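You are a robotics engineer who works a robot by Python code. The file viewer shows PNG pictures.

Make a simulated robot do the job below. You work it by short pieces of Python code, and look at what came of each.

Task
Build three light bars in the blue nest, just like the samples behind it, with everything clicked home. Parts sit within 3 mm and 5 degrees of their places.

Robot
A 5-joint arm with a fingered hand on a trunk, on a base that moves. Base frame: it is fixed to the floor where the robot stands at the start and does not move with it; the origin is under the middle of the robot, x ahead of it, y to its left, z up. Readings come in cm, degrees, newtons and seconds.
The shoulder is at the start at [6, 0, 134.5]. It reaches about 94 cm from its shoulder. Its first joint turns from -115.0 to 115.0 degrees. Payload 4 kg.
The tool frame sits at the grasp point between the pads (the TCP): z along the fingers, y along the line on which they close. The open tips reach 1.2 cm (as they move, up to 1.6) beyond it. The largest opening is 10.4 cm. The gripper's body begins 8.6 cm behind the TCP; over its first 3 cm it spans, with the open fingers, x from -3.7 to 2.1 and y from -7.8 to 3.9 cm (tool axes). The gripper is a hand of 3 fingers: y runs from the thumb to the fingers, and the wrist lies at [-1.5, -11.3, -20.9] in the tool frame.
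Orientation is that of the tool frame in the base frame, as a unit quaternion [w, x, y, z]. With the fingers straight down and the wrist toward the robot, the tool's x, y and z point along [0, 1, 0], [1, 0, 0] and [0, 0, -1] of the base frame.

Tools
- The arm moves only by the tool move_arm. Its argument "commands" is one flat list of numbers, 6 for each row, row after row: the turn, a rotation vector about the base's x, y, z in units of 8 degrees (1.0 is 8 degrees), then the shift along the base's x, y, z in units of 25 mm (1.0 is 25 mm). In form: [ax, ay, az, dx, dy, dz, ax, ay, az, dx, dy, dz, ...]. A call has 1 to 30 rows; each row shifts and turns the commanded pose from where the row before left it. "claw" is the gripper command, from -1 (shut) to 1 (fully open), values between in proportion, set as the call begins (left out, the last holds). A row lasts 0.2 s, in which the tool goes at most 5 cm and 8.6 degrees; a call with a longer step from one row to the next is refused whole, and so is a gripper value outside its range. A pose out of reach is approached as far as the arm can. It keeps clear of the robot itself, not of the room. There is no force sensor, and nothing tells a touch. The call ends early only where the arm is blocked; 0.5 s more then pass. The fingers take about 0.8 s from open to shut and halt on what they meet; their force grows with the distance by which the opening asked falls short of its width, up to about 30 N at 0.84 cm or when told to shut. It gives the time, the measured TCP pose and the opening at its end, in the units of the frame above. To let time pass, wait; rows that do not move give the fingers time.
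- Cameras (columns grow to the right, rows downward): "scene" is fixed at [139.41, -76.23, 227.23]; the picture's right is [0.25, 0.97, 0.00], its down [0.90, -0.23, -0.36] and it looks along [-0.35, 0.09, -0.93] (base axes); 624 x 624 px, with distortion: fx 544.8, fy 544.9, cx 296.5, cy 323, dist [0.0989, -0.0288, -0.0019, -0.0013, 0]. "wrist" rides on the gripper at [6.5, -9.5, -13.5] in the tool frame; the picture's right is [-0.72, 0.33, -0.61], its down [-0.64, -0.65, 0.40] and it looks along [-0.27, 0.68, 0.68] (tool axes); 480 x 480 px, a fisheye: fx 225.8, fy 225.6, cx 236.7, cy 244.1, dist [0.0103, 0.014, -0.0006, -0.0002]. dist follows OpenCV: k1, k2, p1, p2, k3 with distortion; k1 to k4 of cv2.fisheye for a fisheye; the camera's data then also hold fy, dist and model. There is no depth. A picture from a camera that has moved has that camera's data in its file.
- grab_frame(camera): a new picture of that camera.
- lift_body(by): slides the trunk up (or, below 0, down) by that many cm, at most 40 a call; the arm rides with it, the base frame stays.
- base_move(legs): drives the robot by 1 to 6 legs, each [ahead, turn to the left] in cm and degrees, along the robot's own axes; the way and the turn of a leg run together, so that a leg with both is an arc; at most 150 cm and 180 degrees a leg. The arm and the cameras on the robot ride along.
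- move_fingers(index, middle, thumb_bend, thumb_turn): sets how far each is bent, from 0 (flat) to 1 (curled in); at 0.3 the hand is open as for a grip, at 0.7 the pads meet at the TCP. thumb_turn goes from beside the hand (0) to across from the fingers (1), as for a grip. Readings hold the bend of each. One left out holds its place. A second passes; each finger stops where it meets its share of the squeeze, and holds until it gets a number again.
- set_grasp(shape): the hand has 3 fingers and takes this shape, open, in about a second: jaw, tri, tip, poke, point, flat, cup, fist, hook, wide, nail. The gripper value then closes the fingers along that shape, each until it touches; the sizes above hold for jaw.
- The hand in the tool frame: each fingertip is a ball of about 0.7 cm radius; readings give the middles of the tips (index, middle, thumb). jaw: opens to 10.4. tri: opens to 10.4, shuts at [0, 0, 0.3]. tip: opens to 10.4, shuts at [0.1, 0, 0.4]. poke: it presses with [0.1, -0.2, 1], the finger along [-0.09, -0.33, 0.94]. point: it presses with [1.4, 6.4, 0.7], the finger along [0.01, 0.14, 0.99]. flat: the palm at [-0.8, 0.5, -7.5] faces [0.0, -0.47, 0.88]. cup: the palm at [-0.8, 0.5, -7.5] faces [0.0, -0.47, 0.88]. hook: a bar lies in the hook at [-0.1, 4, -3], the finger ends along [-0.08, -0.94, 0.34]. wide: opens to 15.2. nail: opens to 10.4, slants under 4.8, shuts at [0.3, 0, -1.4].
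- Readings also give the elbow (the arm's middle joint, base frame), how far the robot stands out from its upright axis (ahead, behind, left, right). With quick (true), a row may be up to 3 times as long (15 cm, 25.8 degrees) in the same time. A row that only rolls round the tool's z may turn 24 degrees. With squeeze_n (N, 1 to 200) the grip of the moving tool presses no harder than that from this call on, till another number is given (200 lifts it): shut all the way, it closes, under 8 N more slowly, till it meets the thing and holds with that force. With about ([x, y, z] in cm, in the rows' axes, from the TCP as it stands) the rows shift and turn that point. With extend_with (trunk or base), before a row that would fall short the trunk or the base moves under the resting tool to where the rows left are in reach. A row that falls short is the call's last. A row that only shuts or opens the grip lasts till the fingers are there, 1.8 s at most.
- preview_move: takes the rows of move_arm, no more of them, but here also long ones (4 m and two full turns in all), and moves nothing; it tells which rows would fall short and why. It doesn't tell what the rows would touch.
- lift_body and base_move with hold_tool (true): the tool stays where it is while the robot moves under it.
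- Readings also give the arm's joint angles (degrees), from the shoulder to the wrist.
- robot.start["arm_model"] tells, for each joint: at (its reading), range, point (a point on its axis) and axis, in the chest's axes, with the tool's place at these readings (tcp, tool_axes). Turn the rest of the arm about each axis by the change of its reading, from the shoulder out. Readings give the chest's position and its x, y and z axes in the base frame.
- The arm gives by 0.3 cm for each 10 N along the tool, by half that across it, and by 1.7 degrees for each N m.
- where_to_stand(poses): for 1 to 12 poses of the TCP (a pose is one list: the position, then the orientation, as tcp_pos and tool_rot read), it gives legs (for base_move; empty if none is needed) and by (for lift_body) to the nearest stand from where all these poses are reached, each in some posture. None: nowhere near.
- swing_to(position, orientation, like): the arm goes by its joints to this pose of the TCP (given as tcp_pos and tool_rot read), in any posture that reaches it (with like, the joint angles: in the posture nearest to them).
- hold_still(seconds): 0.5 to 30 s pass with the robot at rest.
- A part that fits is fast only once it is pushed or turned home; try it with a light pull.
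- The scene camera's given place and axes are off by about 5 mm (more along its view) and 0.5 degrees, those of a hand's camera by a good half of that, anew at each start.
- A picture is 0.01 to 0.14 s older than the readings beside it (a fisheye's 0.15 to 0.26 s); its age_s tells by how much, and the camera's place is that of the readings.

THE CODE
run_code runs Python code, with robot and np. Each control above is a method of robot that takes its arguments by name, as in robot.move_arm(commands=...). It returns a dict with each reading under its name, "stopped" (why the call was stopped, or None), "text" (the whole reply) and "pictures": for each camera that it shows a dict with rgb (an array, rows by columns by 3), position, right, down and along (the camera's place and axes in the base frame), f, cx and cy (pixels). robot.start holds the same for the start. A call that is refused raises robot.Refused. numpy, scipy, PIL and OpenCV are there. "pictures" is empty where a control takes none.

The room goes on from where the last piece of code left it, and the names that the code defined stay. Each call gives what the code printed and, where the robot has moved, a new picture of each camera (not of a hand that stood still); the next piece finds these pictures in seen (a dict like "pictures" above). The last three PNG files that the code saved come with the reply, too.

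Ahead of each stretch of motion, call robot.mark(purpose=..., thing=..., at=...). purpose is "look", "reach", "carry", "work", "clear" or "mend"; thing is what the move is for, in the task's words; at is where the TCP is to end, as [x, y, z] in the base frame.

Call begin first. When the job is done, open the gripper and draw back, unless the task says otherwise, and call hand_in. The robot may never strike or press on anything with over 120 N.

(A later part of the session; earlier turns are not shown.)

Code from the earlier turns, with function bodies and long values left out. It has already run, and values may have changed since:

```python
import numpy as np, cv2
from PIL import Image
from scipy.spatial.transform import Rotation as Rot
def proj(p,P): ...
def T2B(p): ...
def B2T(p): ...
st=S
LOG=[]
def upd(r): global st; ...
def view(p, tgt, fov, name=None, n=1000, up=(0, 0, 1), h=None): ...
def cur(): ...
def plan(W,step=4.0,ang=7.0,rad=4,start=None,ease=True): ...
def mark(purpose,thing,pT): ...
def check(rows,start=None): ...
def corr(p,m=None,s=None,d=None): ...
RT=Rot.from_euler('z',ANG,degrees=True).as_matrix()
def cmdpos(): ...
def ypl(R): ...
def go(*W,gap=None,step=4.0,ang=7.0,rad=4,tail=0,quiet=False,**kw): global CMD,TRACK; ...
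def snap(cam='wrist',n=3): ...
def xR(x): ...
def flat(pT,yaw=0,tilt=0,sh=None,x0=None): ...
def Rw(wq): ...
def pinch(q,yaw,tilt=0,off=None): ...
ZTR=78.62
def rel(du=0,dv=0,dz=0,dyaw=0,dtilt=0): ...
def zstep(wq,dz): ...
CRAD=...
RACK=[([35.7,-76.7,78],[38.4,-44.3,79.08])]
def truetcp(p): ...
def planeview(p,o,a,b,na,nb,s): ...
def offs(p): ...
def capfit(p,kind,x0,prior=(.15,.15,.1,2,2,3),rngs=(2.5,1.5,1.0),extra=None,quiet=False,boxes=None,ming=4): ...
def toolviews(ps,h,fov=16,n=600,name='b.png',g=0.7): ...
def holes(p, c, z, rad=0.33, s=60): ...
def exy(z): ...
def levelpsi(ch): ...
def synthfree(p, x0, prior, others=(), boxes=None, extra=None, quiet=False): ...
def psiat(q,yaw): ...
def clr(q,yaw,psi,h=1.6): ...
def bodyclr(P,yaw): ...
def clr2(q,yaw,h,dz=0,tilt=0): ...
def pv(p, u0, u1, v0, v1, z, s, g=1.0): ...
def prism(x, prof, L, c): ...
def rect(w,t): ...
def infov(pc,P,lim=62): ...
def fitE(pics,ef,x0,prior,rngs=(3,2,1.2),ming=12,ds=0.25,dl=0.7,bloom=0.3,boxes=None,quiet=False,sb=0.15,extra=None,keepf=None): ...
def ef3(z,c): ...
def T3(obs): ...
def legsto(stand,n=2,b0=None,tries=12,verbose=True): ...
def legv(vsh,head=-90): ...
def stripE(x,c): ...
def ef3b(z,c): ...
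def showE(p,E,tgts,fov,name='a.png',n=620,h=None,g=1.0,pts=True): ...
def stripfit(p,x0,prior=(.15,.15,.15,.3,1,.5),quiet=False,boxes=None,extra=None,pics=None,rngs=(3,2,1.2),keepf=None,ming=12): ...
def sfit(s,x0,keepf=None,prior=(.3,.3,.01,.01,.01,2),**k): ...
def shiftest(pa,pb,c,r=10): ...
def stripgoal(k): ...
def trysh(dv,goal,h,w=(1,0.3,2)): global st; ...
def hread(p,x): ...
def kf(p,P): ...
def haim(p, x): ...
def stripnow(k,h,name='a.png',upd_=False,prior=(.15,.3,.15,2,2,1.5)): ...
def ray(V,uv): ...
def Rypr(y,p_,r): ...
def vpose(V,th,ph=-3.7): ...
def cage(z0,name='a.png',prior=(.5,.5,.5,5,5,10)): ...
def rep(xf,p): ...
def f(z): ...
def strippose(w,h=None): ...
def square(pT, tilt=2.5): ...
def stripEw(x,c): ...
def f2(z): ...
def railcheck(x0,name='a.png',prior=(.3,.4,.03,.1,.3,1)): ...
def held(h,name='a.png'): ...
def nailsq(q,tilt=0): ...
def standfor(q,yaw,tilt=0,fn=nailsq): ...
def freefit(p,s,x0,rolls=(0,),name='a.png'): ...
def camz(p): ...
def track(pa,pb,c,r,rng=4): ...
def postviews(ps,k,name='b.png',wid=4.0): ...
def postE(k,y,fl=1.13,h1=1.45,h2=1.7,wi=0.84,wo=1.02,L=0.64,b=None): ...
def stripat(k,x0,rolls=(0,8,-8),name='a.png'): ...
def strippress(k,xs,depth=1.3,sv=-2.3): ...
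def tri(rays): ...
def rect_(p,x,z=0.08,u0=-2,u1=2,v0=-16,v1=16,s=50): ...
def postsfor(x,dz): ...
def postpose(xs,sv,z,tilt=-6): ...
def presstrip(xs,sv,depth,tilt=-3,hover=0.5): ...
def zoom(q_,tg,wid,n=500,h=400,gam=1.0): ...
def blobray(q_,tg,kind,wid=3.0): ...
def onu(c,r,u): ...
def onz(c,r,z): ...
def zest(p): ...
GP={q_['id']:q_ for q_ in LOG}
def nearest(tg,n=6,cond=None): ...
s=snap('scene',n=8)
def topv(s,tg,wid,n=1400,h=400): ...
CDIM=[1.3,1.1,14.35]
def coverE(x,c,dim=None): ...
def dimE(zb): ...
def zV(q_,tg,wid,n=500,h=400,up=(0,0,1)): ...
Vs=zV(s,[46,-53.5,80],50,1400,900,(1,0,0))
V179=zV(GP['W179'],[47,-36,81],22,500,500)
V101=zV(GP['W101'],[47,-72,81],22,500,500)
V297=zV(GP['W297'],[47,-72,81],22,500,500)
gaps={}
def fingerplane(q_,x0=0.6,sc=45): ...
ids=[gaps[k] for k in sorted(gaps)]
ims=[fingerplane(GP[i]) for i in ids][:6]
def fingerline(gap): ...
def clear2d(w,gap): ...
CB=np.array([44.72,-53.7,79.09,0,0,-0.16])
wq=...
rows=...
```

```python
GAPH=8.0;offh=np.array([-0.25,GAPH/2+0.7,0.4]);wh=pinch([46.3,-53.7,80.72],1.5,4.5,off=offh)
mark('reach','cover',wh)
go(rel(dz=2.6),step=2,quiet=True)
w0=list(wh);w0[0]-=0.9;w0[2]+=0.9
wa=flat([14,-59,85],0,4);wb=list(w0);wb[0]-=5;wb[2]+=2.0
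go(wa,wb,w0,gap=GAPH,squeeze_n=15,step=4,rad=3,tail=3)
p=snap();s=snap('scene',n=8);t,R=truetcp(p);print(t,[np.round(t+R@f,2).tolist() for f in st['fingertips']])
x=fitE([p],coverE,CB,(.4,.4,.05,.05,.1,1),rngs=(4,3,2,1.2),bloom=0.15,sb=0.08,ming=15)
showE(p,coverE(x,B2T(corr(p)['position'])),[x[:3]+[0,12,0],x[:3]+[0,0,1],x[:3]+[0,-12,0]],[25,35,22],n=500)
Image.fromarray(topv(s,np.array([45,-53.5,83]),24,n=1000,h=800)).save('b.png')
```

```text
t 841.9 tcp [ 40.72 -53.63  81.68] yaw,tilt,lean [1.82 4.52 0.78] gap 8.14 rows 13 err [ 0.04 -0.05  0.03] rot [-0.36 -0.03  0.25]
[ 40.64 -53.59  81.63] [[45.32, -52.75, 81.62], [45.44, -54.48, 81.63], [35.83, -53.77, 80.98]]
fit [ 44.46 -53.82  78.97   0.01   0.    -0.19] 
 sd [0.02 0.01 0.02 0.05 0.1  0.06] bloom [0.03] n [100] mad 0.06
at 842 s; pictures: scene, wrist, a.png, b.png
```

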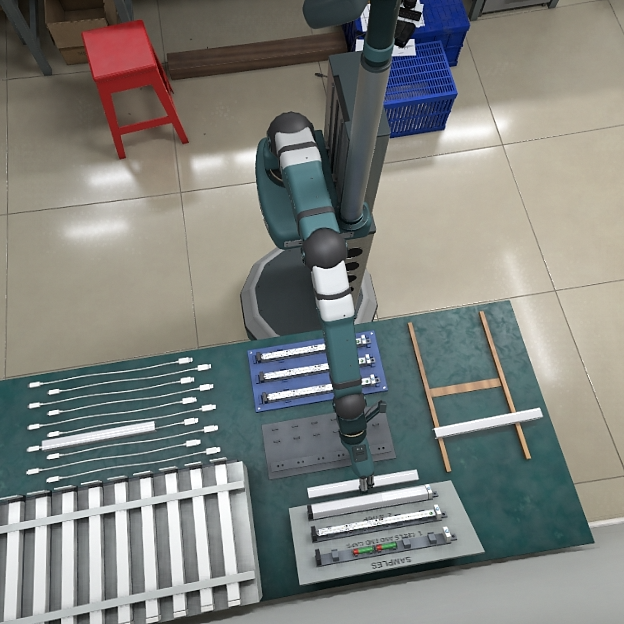

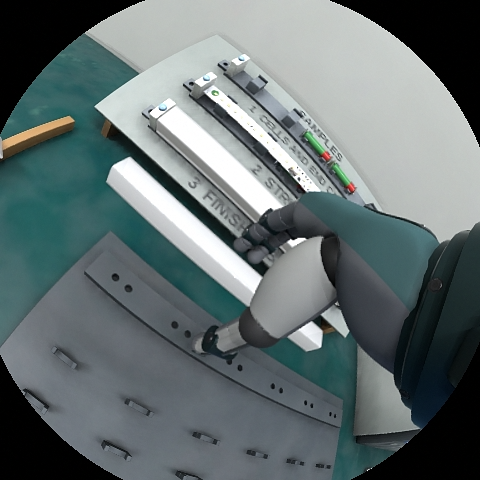

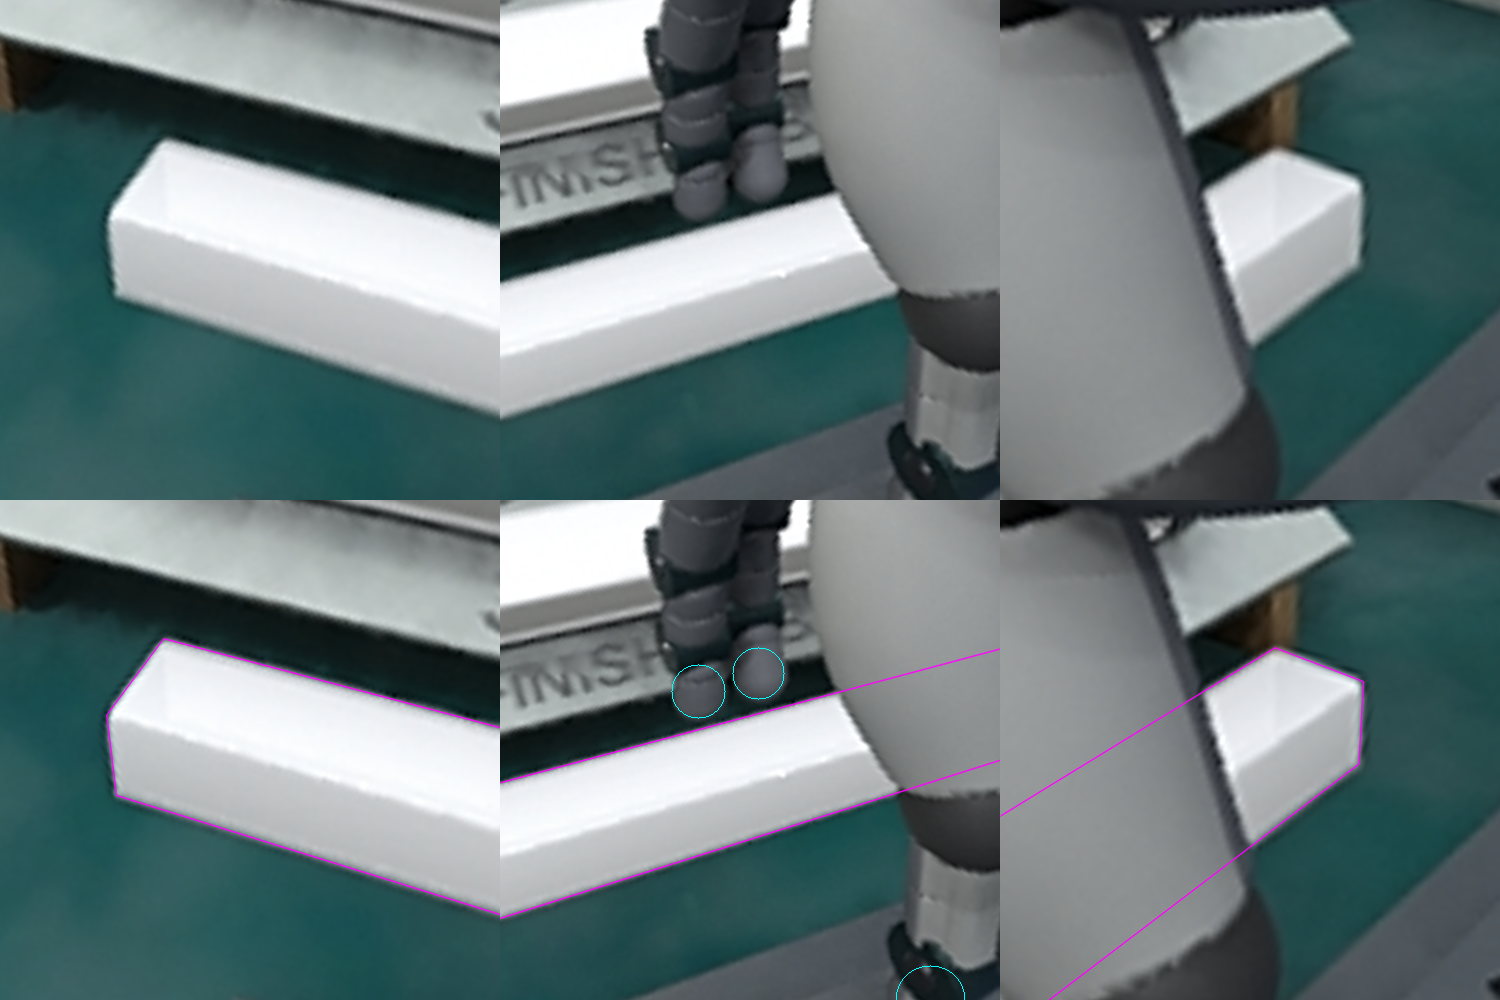

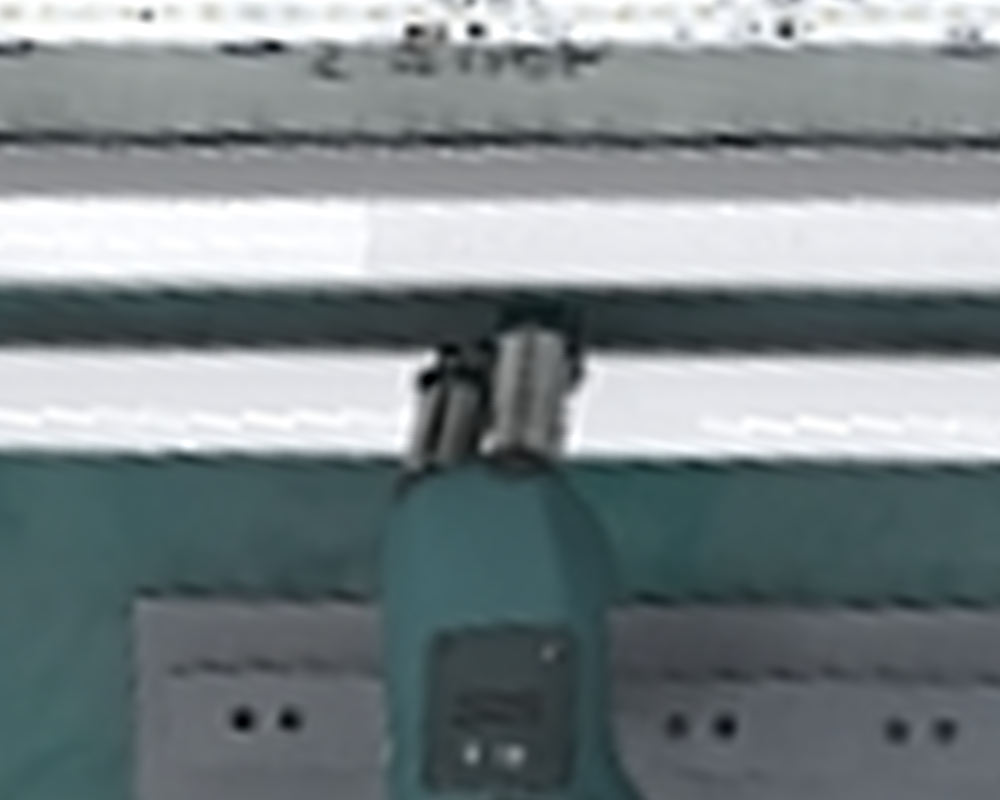

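```python
s=snap('scene',n=12);V=zV(s,[46.5,-54,84.5],8,800,800,(1,0,0));o=((V['rgb']/255.)**0.5*255).astype(np.uint8)
for u in(45,46,47,48):
    a=proj(V,T2B(np.array([u,-57.5,84.5])));cv2.line(o,(int(a[0])-40,int(a[1])),(int(a[0])+40,int(a[1])),(255,0,255),1);cv2.putText(o,str(u),(int(a[0])-40,int(a[1])-3),0,0.6,(255,0,255),2)
Image.fromarray(o).save('a.png')
Image.fromarray(np.hstack([zoom(p,np.array([46,-54,84]),8,n=750,h=750,gam=0.7),zoom(p,np.array([53,-41,87]),9,n=750,h=750)])).save('b.png')
```

```text
at 842 s; pictures: a.png, b.png
```

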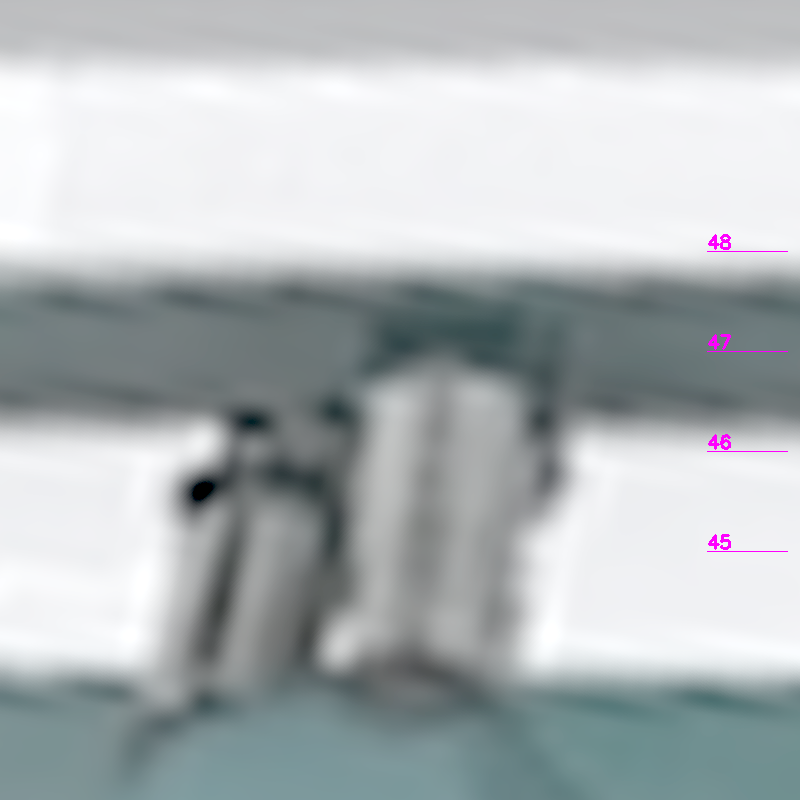

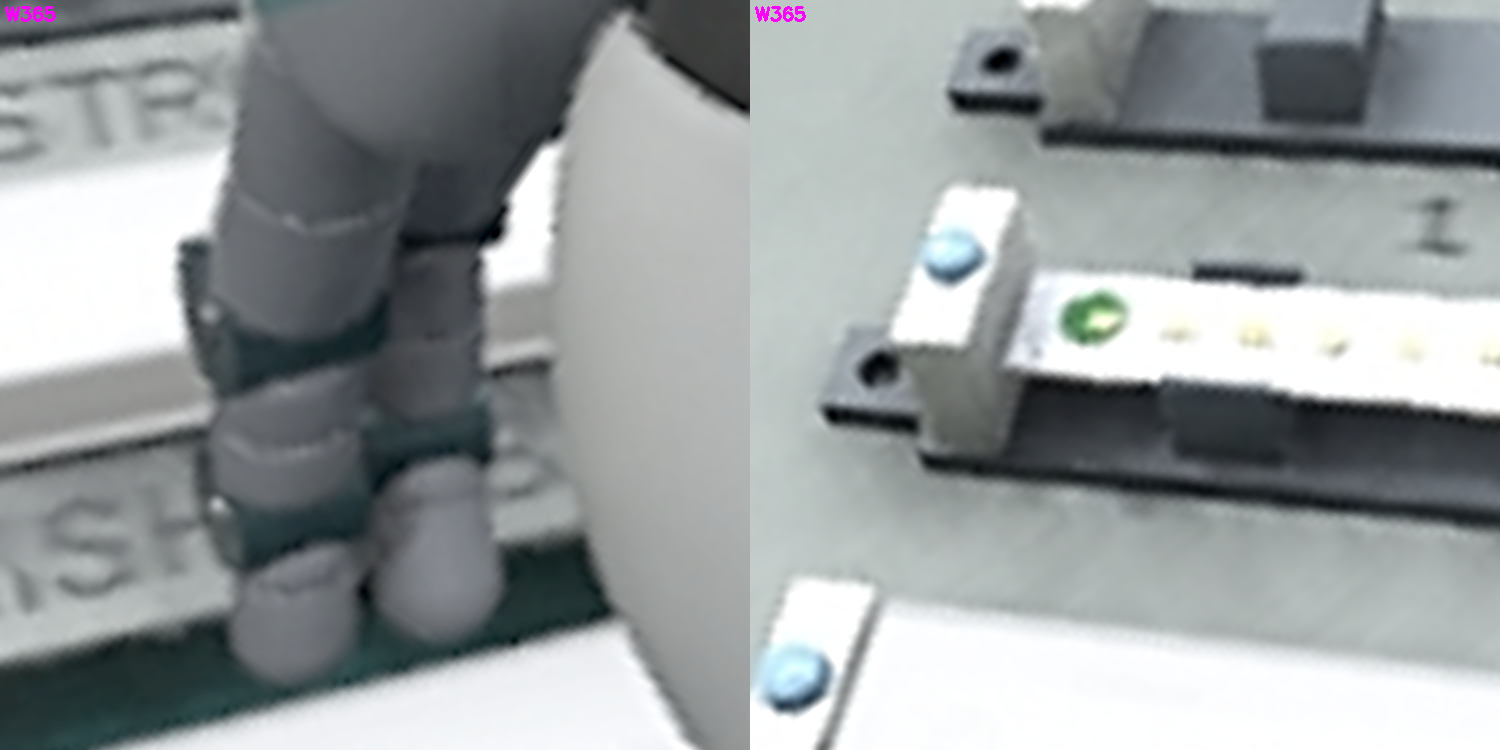

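```python
print(CRAD if np.size(CRAD)<200 else type(CRAD))
Image.fromarray(np.hstack([zoom(p,np.array([33,-53,79.3]),14,n=750,h=750,gam=0.8),topv(s,np.array([34,-53.5,79]),24,n=750,h=750)])).save('a.png')
```

```text
<class 'list'>
at 842 s; pictures: a.png
```

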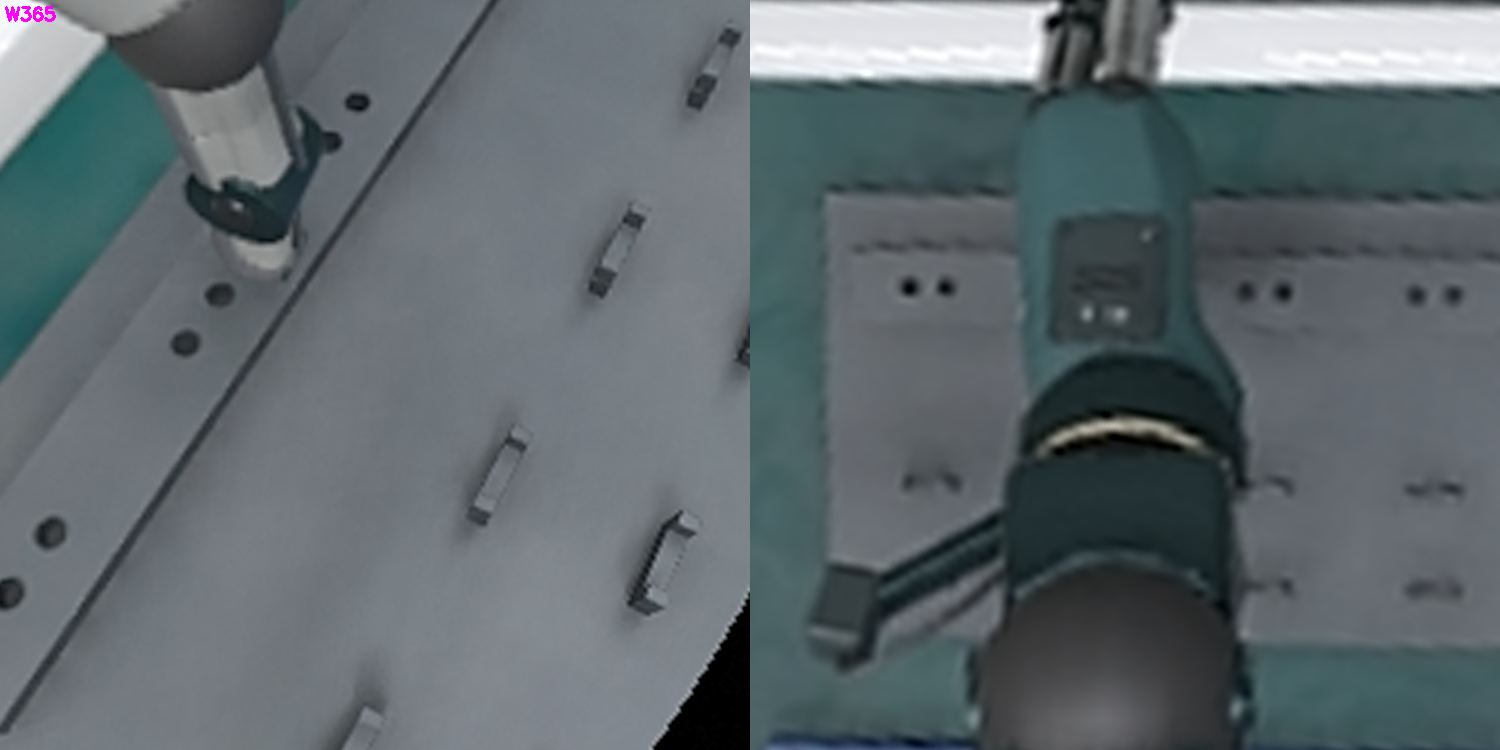

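```python
CB=x.copy()
mark('work','cover',B2T(cmdpos())+[-3,0,-1])
go(rel(du=-0.05,dz=-1.02,dtilt=-0.4),rel(du=-1.6,dz=-1.02,dtilt=-0.4),step=0.45,rad=0.05,tail=2)
p=snap();t,R=truetcp(p);print(t,[np.round(t+R@f,2).tolist() for f in st['fingertips']])
best=None
for du in(0,-0.7,-1.5):
    xx=fitE([p],coverE,CB+[du,0,0,0,0,0],(.4,.4,.05,.05,.1,2),rngs=(6,4,3,2,1.2),bloom=0.1,sb=0.08,ming=15,quiet=True)
    if best is None or len(p['pts'])>best[0]: best=(len(p['pts']),xx)
x=best[1];print(best)
showE(p,coverE(x,B2T(corr(p)['position'])),[x[:3]+[0,12,0],x[:3]+[0,0,1],x[:3]+[0,-12,0]],[25,35,22],n=500)
```

```text
t 843.8 tcp [ 39.25 -53.67  80.96] yaw,tilt,lean [1.63 4.91 1.21] gap 8.14 rows 9 err [ 0.16 -0.11  0.33] rot [ 0.02 -0.81  0.1 ]
[ 39.3  -53.49  80.95] [[43.98, -52.66, 80.99], [44.15, -54.48, 80.92], [34.49, -53.65, 80.24]]
(90, array([ 44.51, -53.69,  79.01,  -0.  ,   0.01,  -0.03]))
at 844 s; pictures: scene, wrist, a.png
```

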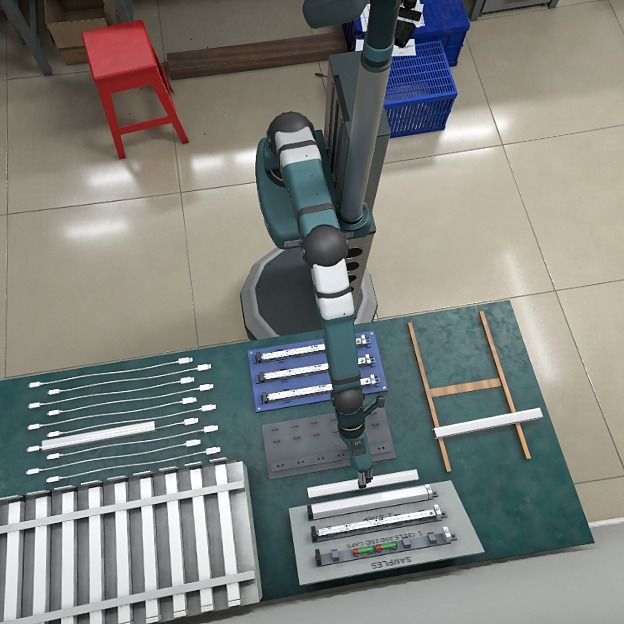

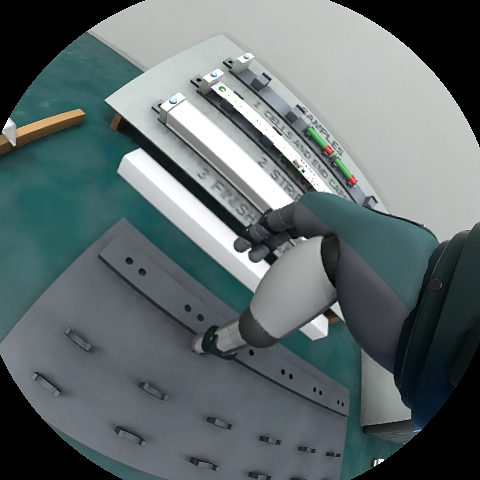

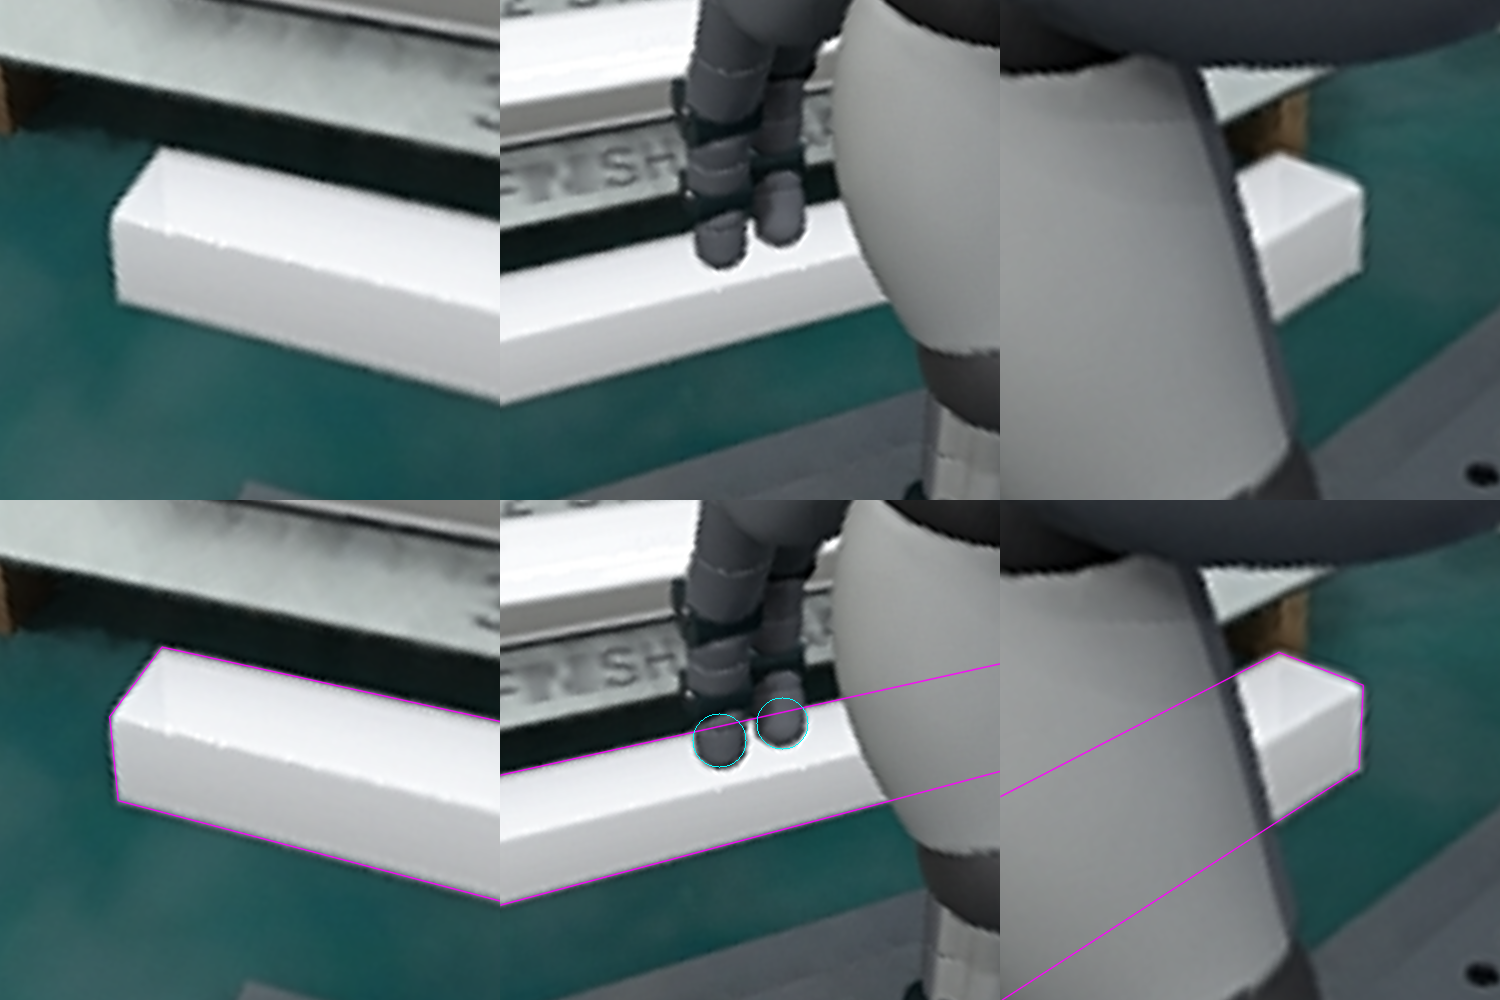

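```python
CB=x.copy()
mark('mend','cover',[40.4,-54.4,81])
go(rel(dz=0.85),step=0.9,quiet=True)
upd(robot.move_fingers(index=0.3,middle=0.7));print(st['fingertips'],st['bend'])
offi=np.array(st['fingertips'][0]);wh=pinch([46.22,-53.7,80.62],1.5,2.0,off=offi);print(wh)
go(zstep(wh,0.65),step=1.0,tail=2)
p=snap();s=snap('scene',n=12);t,R=truetcp(p);print(t,[np.round(t+R@f,2).tolist() for f in st['fingertips']])
x=fitE([p],coverE,CB,(.4,.4,.05,.05,.1,2),rngs=(4,3,2,1.2),bloom=0.1,sb=0.08,ming=15)
def gapview(s,tg=(46.5,-54,82.5),us=(45,46,47,48)):
    V=zV(s,tg,8,700,700,(1,0,0));o=((V['rgb']/255.)**0.5*255).astype(np.uint8)
    for u in us:
        a=proj(V,T2B(np.array([u,tg[1]-3.5,tg[2]])));cv2.line(o,(int(a[0])-40,int(a[1])),(int(a[0])+40,int(a[1])),(255,0,255),1);cv2.putText(o,str(u),(int(a[0])-40,int(a[1])-3),0,0.6,(255,0,255),2)
    return o
Image.fromarray(np.hstack([gapview(s),zoom(p,np.array([46,-54,81.5]),8,n=700,h=700,gam=0.7)])).save('a.png')
```

```text
[[0.61, 5.64, 0.38], [-1.19, 2.34, 0.66], [-0.03, -4.85, 0.29]] [0.32, 0.56, 0.39, 0.99]
[np.float64(40.58841485899034), np.float64(-54.46174508013383), np.float64(80.79633264760051), np.float64(39.004994598103245), np.float64(-0.9837726612796364)]
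t 846.9 tcp [ 40.62 -54.46  81.53] yaw,tilt,lean [1.51 2.17 0.47] gap 9.05 rows 5 err [0.03 0.   0.08] rot [-0.14 -0.18  0.01]
[ 40.52 -54.35  81.44] [[46.17, -53.57, 81.33], [41.25, -55.41, 81.04], [35.69, -54.51, 80.97]]
fit [ 44.52 -53.76  78.96  -0.     0.01  -0.03] 
 sd [0.01 0.01 0.02 0.05 0.1  0.06] bloom [0.04] n [94] mad 0.06
at 847 s; pictures: scene, wrist, a.png
```

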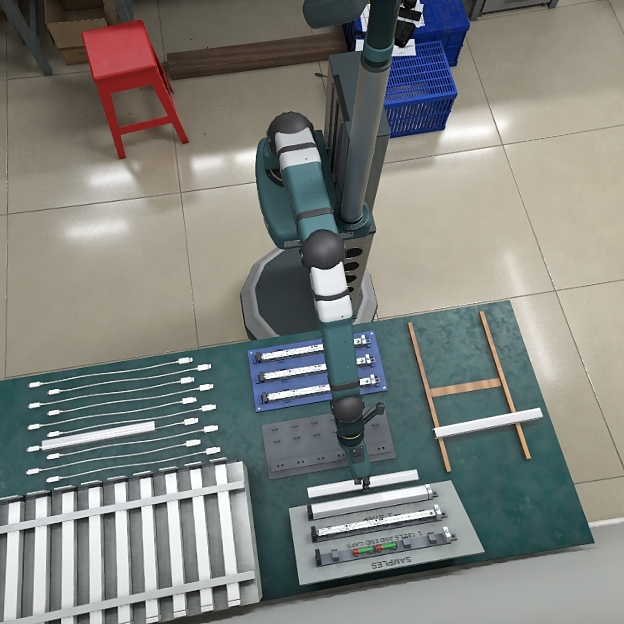

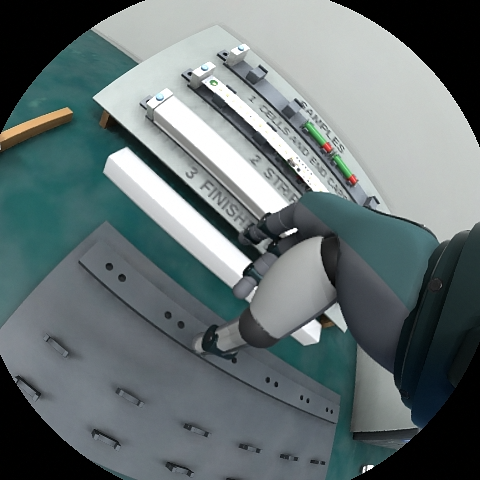

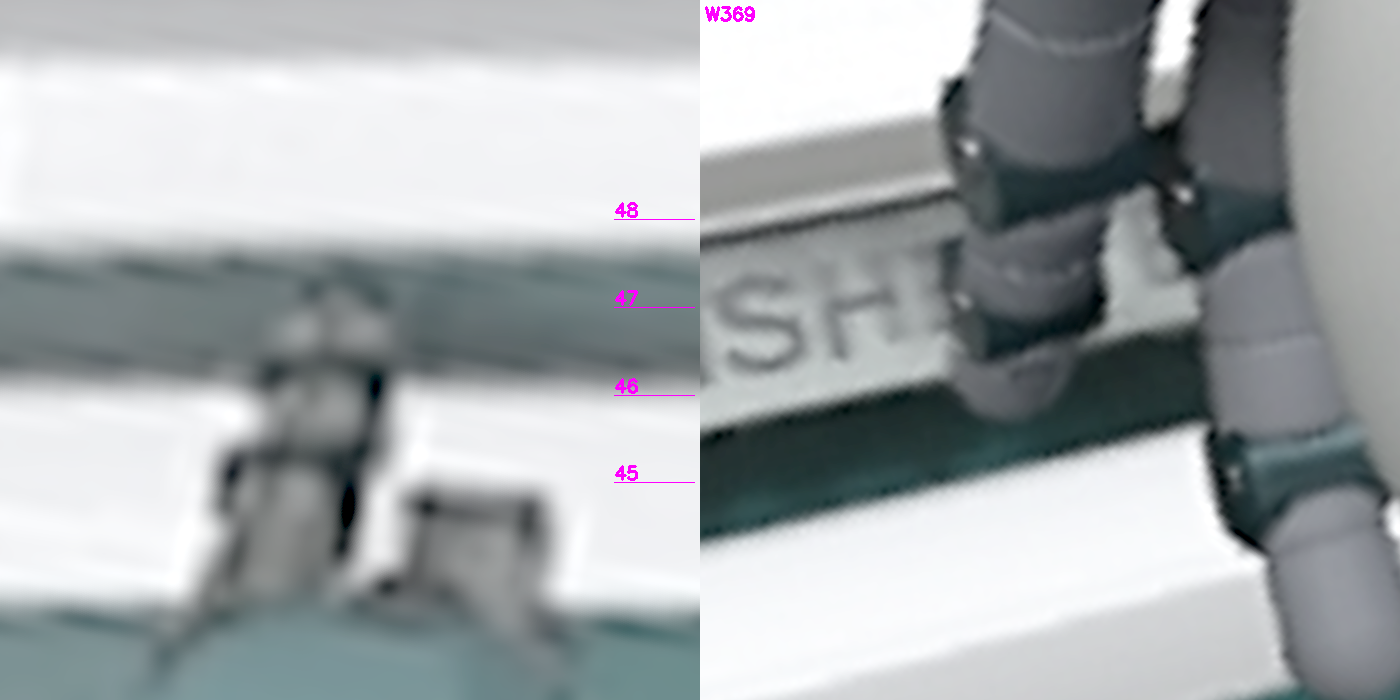

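```python
mark('work','cover',B2T(cmdpos())+[-3.1,0,-0.7])
go(rel(du=0.1,dz=-0.68),rel(du=-1.1,dz=-0.68),step=0.35,rad=0.03,tail=2)
def coverfit(p,cands,prior=(.4,.4,.05,.05,.1,2),pics=None,show=True,**k):
    best=None
    for c_ in cands:
        xx=fitE(pics or [p],coverE,c_,prior,rngs=(6,4,3,2,1.2),bloom=0.08,sb=0.06,ming=15,quiet=True,**k)
        if best is None or len(p['pts'])>best[0]: best=(len(p['pts']),xx)
    x=best[1];R_=xR(x);print('n',best[0],'cover',x[:3],'yaw,pitch,roll',Rot.from_matrix(R_).as_euler('ZXY',degrees=True))
    if show: showE(p,coverE(x,B2T(corr(p)['position'])),[x[:3]+R_@[0,12,0],x[:3]+[0,0,0.5],x[:3]+R_@[0,-12,0]],[27,35,22],n=500)
    return x
p=snap();t,R=truetcp(p);print(t,[np.round(t+R@f,2).tolist() for f in st['fingertips']])
x=coverfit(p,[CB+[du,0,0,0,0,0] for du in(0,-0.5,-1.0)])
```

```text
t 849.2 tcp [ 39.48 -54.24  80.73] yaw,tilt,lean [1.67 2.34 0.48] gap 8.99 rows 9 err [-0.01  0.22 -0.04] rot [-0.16 -0.34  0.17]
[ 39.48 -54.2   80.81] [[45.15, -53.5, 80.74], [40.21, -55.27, 80.41], [34.65, -54.37, 80.31]]
n 92 cover [ 43.91 -53.61  79.01] yaw,pitch,roll [-0.12 -0.    0.02]
at 849 s; pictures: scene, wrist, a.png
```

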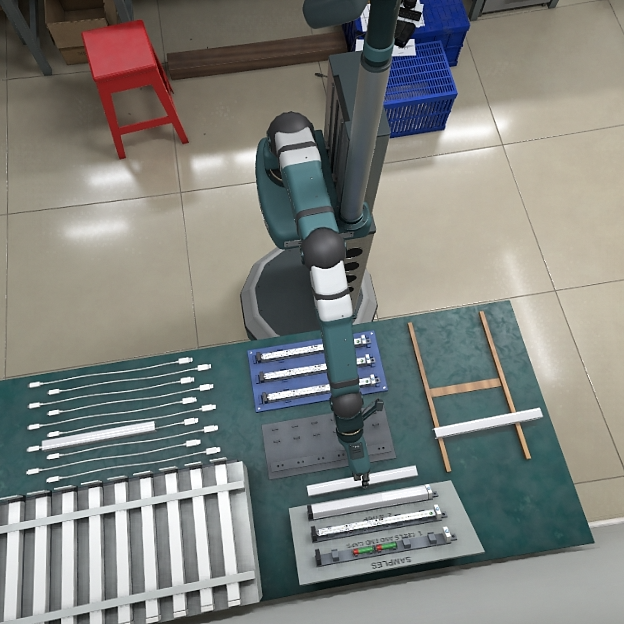

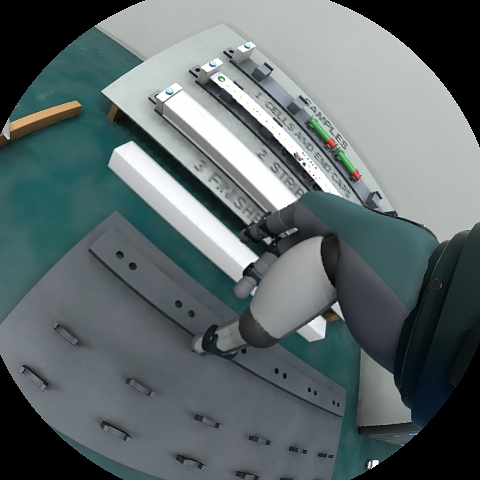

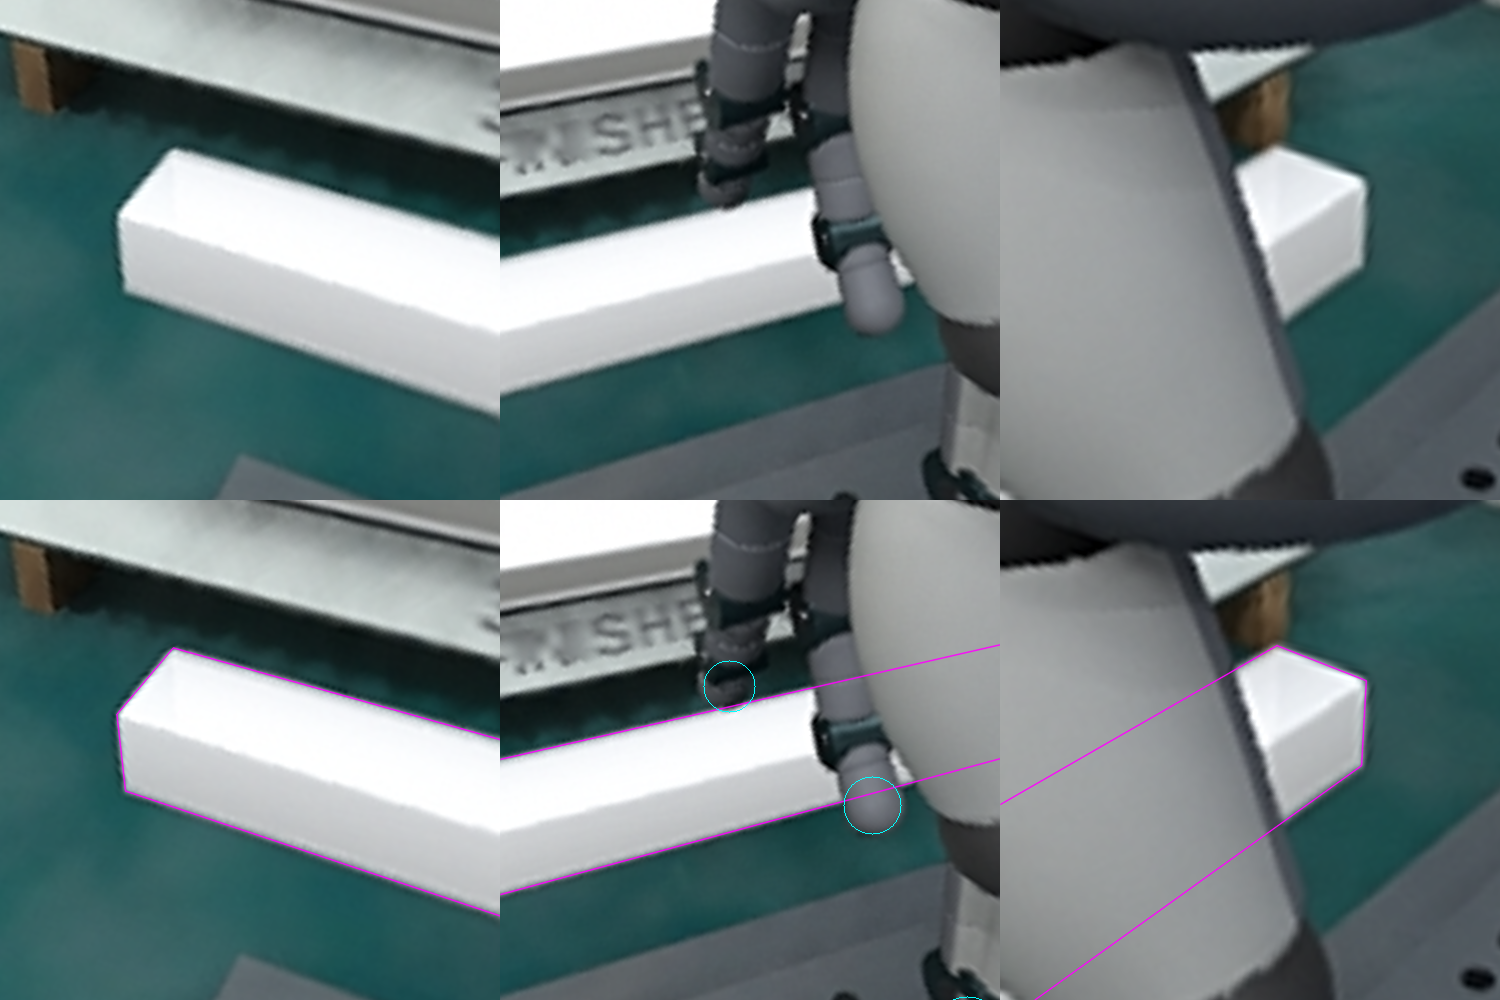

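```python
CB=x.copy()
q_=LOG[[i for i,a in enumerate(LOG) if a['id']=='W369'][0]];V=zV(q_,[46,-54,81.5],8,700,700);t,R=truetcp(q_)
def ontool(V,uv,x0):
    c,r=ray(V,uv);cl=R.T@(c-t);rl=R.T@r;return cl+rl*(x0-cl[0])/rl[0]
print('middle DIP',ontool(V,(535,472),-0.3),'PIP',ontool(V,(484,192),-0.25),'index DIP',ontool(V,(262,300),1.4),'PIP',ontool(V,(271,148),1.5))
offi=np.array([0.61,5.66,0.3]);dip=ontool(V,(535,472),-0.3);dip[0]=-1.1
for T,z in((-4,79.85),(-7,79.85),(-7,79.7),(-9,79.6)):
    w=pinch([CB[0]+1.22+0.85,-53.6,z],1.5,T,off=offi);Rr=Rw(w);f=lambda a:(np.array(w[:3])+Rr@a)[[0,2]].round(2)
    print(T,np.round(w,2),'middle tip',f([-1.1,0.72,0.42]),'dip',f(dip),'to corner',np.linalg.norm(f(dip)-[CB[0]-1.22,80.15]).round(2),'thumb',f([0,-4.85,0.3]),'index pip',f([0.6,4.7,-3.4]))
```

```text
middle DIP [-0.3   1.88 -0.96] PIP [-0.25  3.34 -3.32] index DIP [ 1.4   5.02 -1.23] PIP [ 1.5   4.42 -3.53]
-4 [ 40.37 -54.36  80.54  33.01  -1.08] middle tip [41.09 80.06] dip [42.34 81.35] to corner 1.25 thumb [35.52 80.58] index pip [45.28 83.61]
-7 [ 40.42 -54.36  80.83  30.    -1.08] middle tip [41.11 80.32] dip [42.43 81.54] to corner 1.41 thumb [35.57 81.13] index pip [45.48 83.64]
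-7 [ 40.42 -54.36  80.68  30.    -1.08] middle tip [41.11 80.17] dip [42.43 81.39] to corner 1.27 thumb [35.57 80.98] index pip [45.48 83.49]
-9 [ 40.45 -54.36  80.78  28.    -1.07] middle tip [41.13 80.24] dip [42.49 81.42] to corner 1.29 thumb [35.62 81.24] index pip [45.61 83.4 ]
at 849 s; pictures: none, as the robot has not moved
```

```python
uo=CB[0]+1.22+0.92
wA=pinch([uo,-53.65,80.8],1.5,-3,off=offi);wB=pinch([uo,-53.65,79.45],1.5,-9,off=offi);wC=pinch([uo-2.75,-53.65,79.45],1.5,-9,off=offi)
mark('work','cover',wC)
go(wA,wB,wC,step=0.55,ang=3,rad=0.15,tail=2)
p=snap();t,R=truetcp(p);print(t,[np.round(t+R@f,2).tolist() for f in st['fingertips']])
x=coverfit(p,[CB+[du,0,0,0,0,y_] for du in(-2.5,-2,-1.2) for y_ in(0,2,-2)])
s=snap('scene',n=8);Image.fromarray(topv(s,np.array([43,-53.5,80]),36,n=1400,h=500)).save('b.png')
```

```text
t 852.1 tcp [ 37.78 -54.26  80.56] yaw,tilt,lean [ 1.55 -8.7   0.46] gap 9.37 rows 12 err [ 0.01  0.15 -0.07] rot [-0.07 -0.3   0.06]
[ 37.79 -54.57  80.8 ] [[43.57, -53.7, 79.69], [38.38, -55.71, 80.48], [32.95, -54.71, 81.24]]
n 78 cover [ 41.85 -53.81  78.97] yaw,pitch,roll [ 3.86 -0.03 -0.01]
at 852 s; pictures: scene, wrist, a.png, b.png
```

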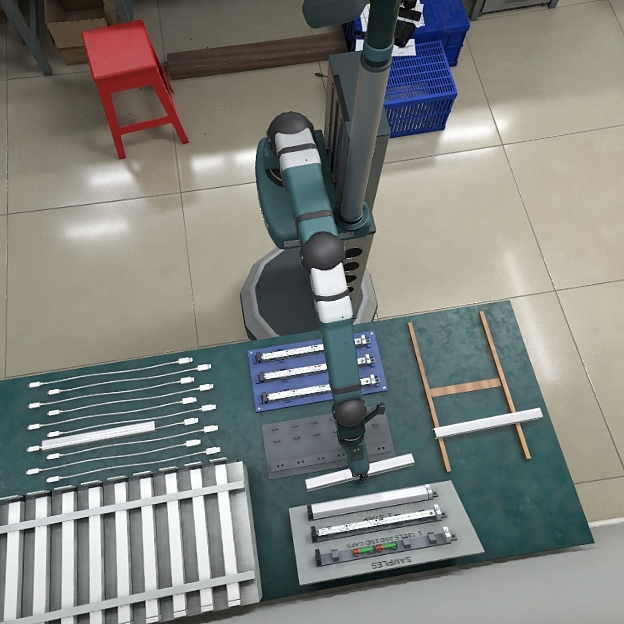

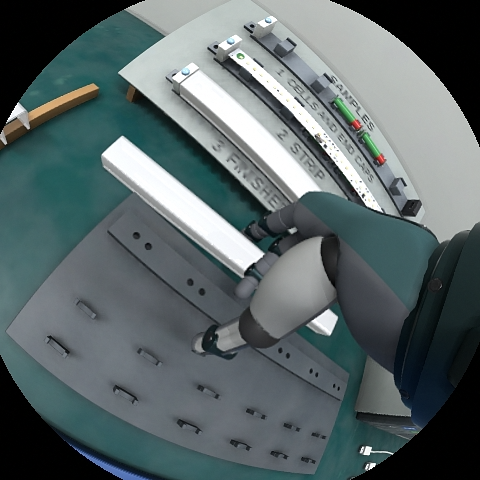

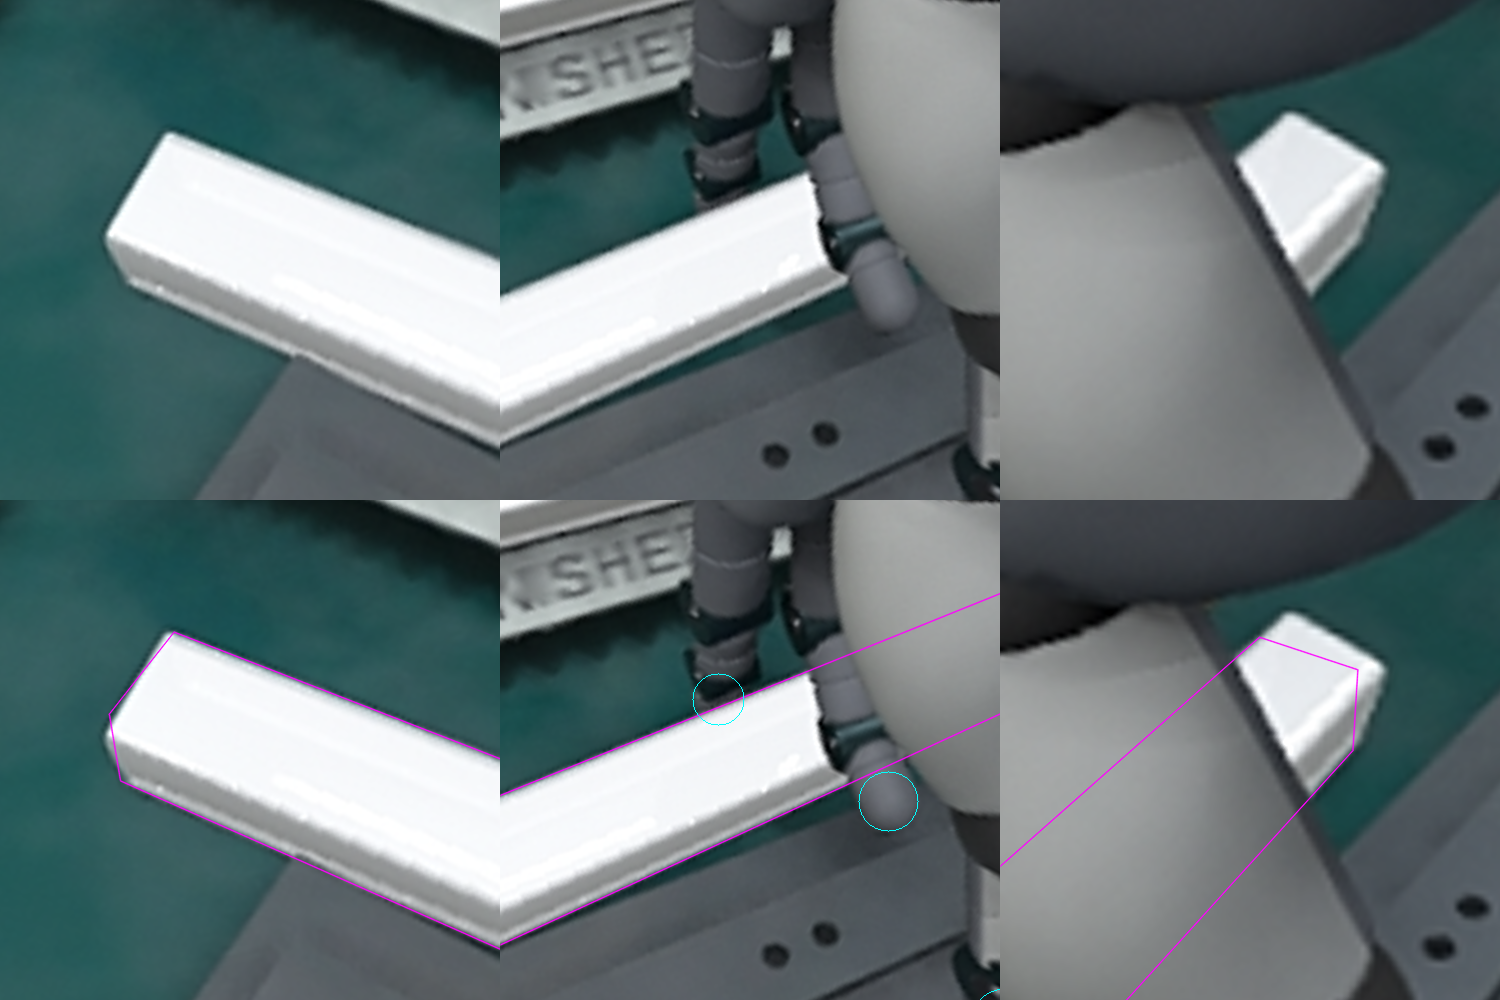

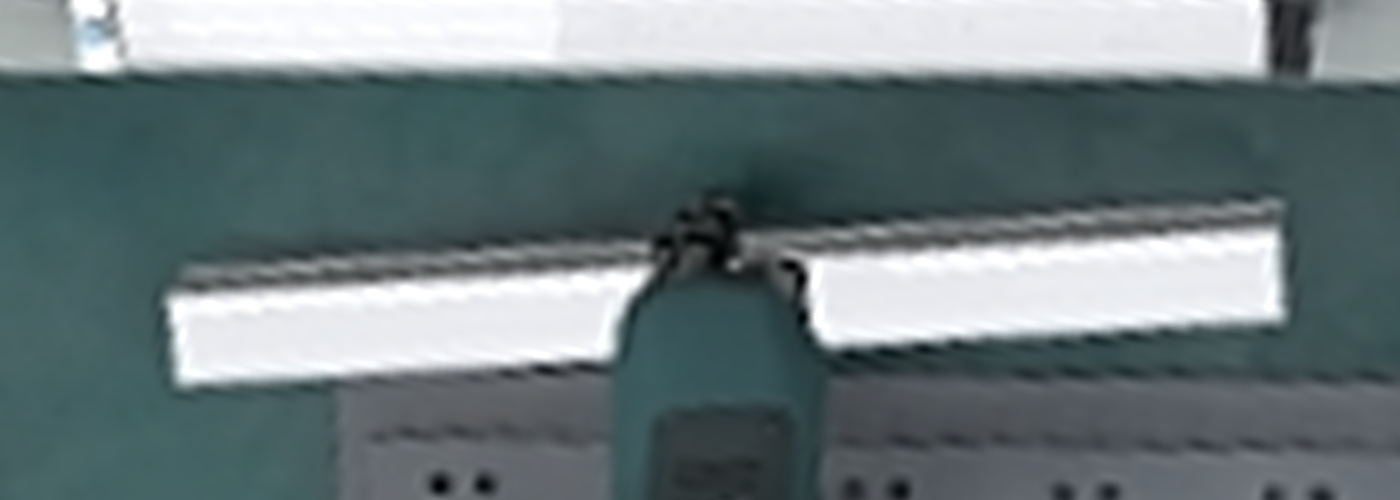

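```python
x=coverfit(p,[np.r_[41.4,-53.6,79.35,np.degrees(Rot.from_matrix(Rypr(3.6,0,r_)).as_rotvec())] for r_ in(-12,-20)],prior=(.5,.5,.4,.3,8,2),pics=[p,s],show=False)
edge=x[:3]+xR(x)@[-1.22,0,-1.08];print('near bottom edge',edge)
mark('reach','cover',[edge[0]+1.22,-53.5,79.9])
go(rel(du=0.85),rel(du=0.95,dz=1.9),step=0.45,rad=0.2,tail=1)
p=snap();t,R=truetcp(p);print(t,[np.round(t+R@f,2).tolist() for f in st['fingertips']])
x=coverfit(p,[np.r_[edge[0]+1.22+du,-53.6,79.0,0,0,y_] for du in(0,0.4,-0.4) for y_ in(3.6,2)])
```

```text
n 91 cover [ 41.58 -54.03  79.35] yaw,pitch,roll [  3.65  -0.43 -10.71]
near bottom edge [ 40.58 -54.1   78.07]
t 854.1 tcp [ 38.7  -54.37  82.69] yaw,tilt,lean [ 1.39 -8.78  0.52] gap 9.01 rows 8 err [-0.02  0.02  0.16] rot [ 0.01 -0.22 -0.11]
[ 38.7  -54.32  82.55] [[44.35, -53.55, 81.36], [39.28, -55.43, 82.01], [33.86, -54.48, 83.01]]
n 92 cover [ 41.81 -53.85  79.09] yaw,pitch,roll [3.91 0.   0.01]
at 854 s; pictures: scene, wrist, a.png
```

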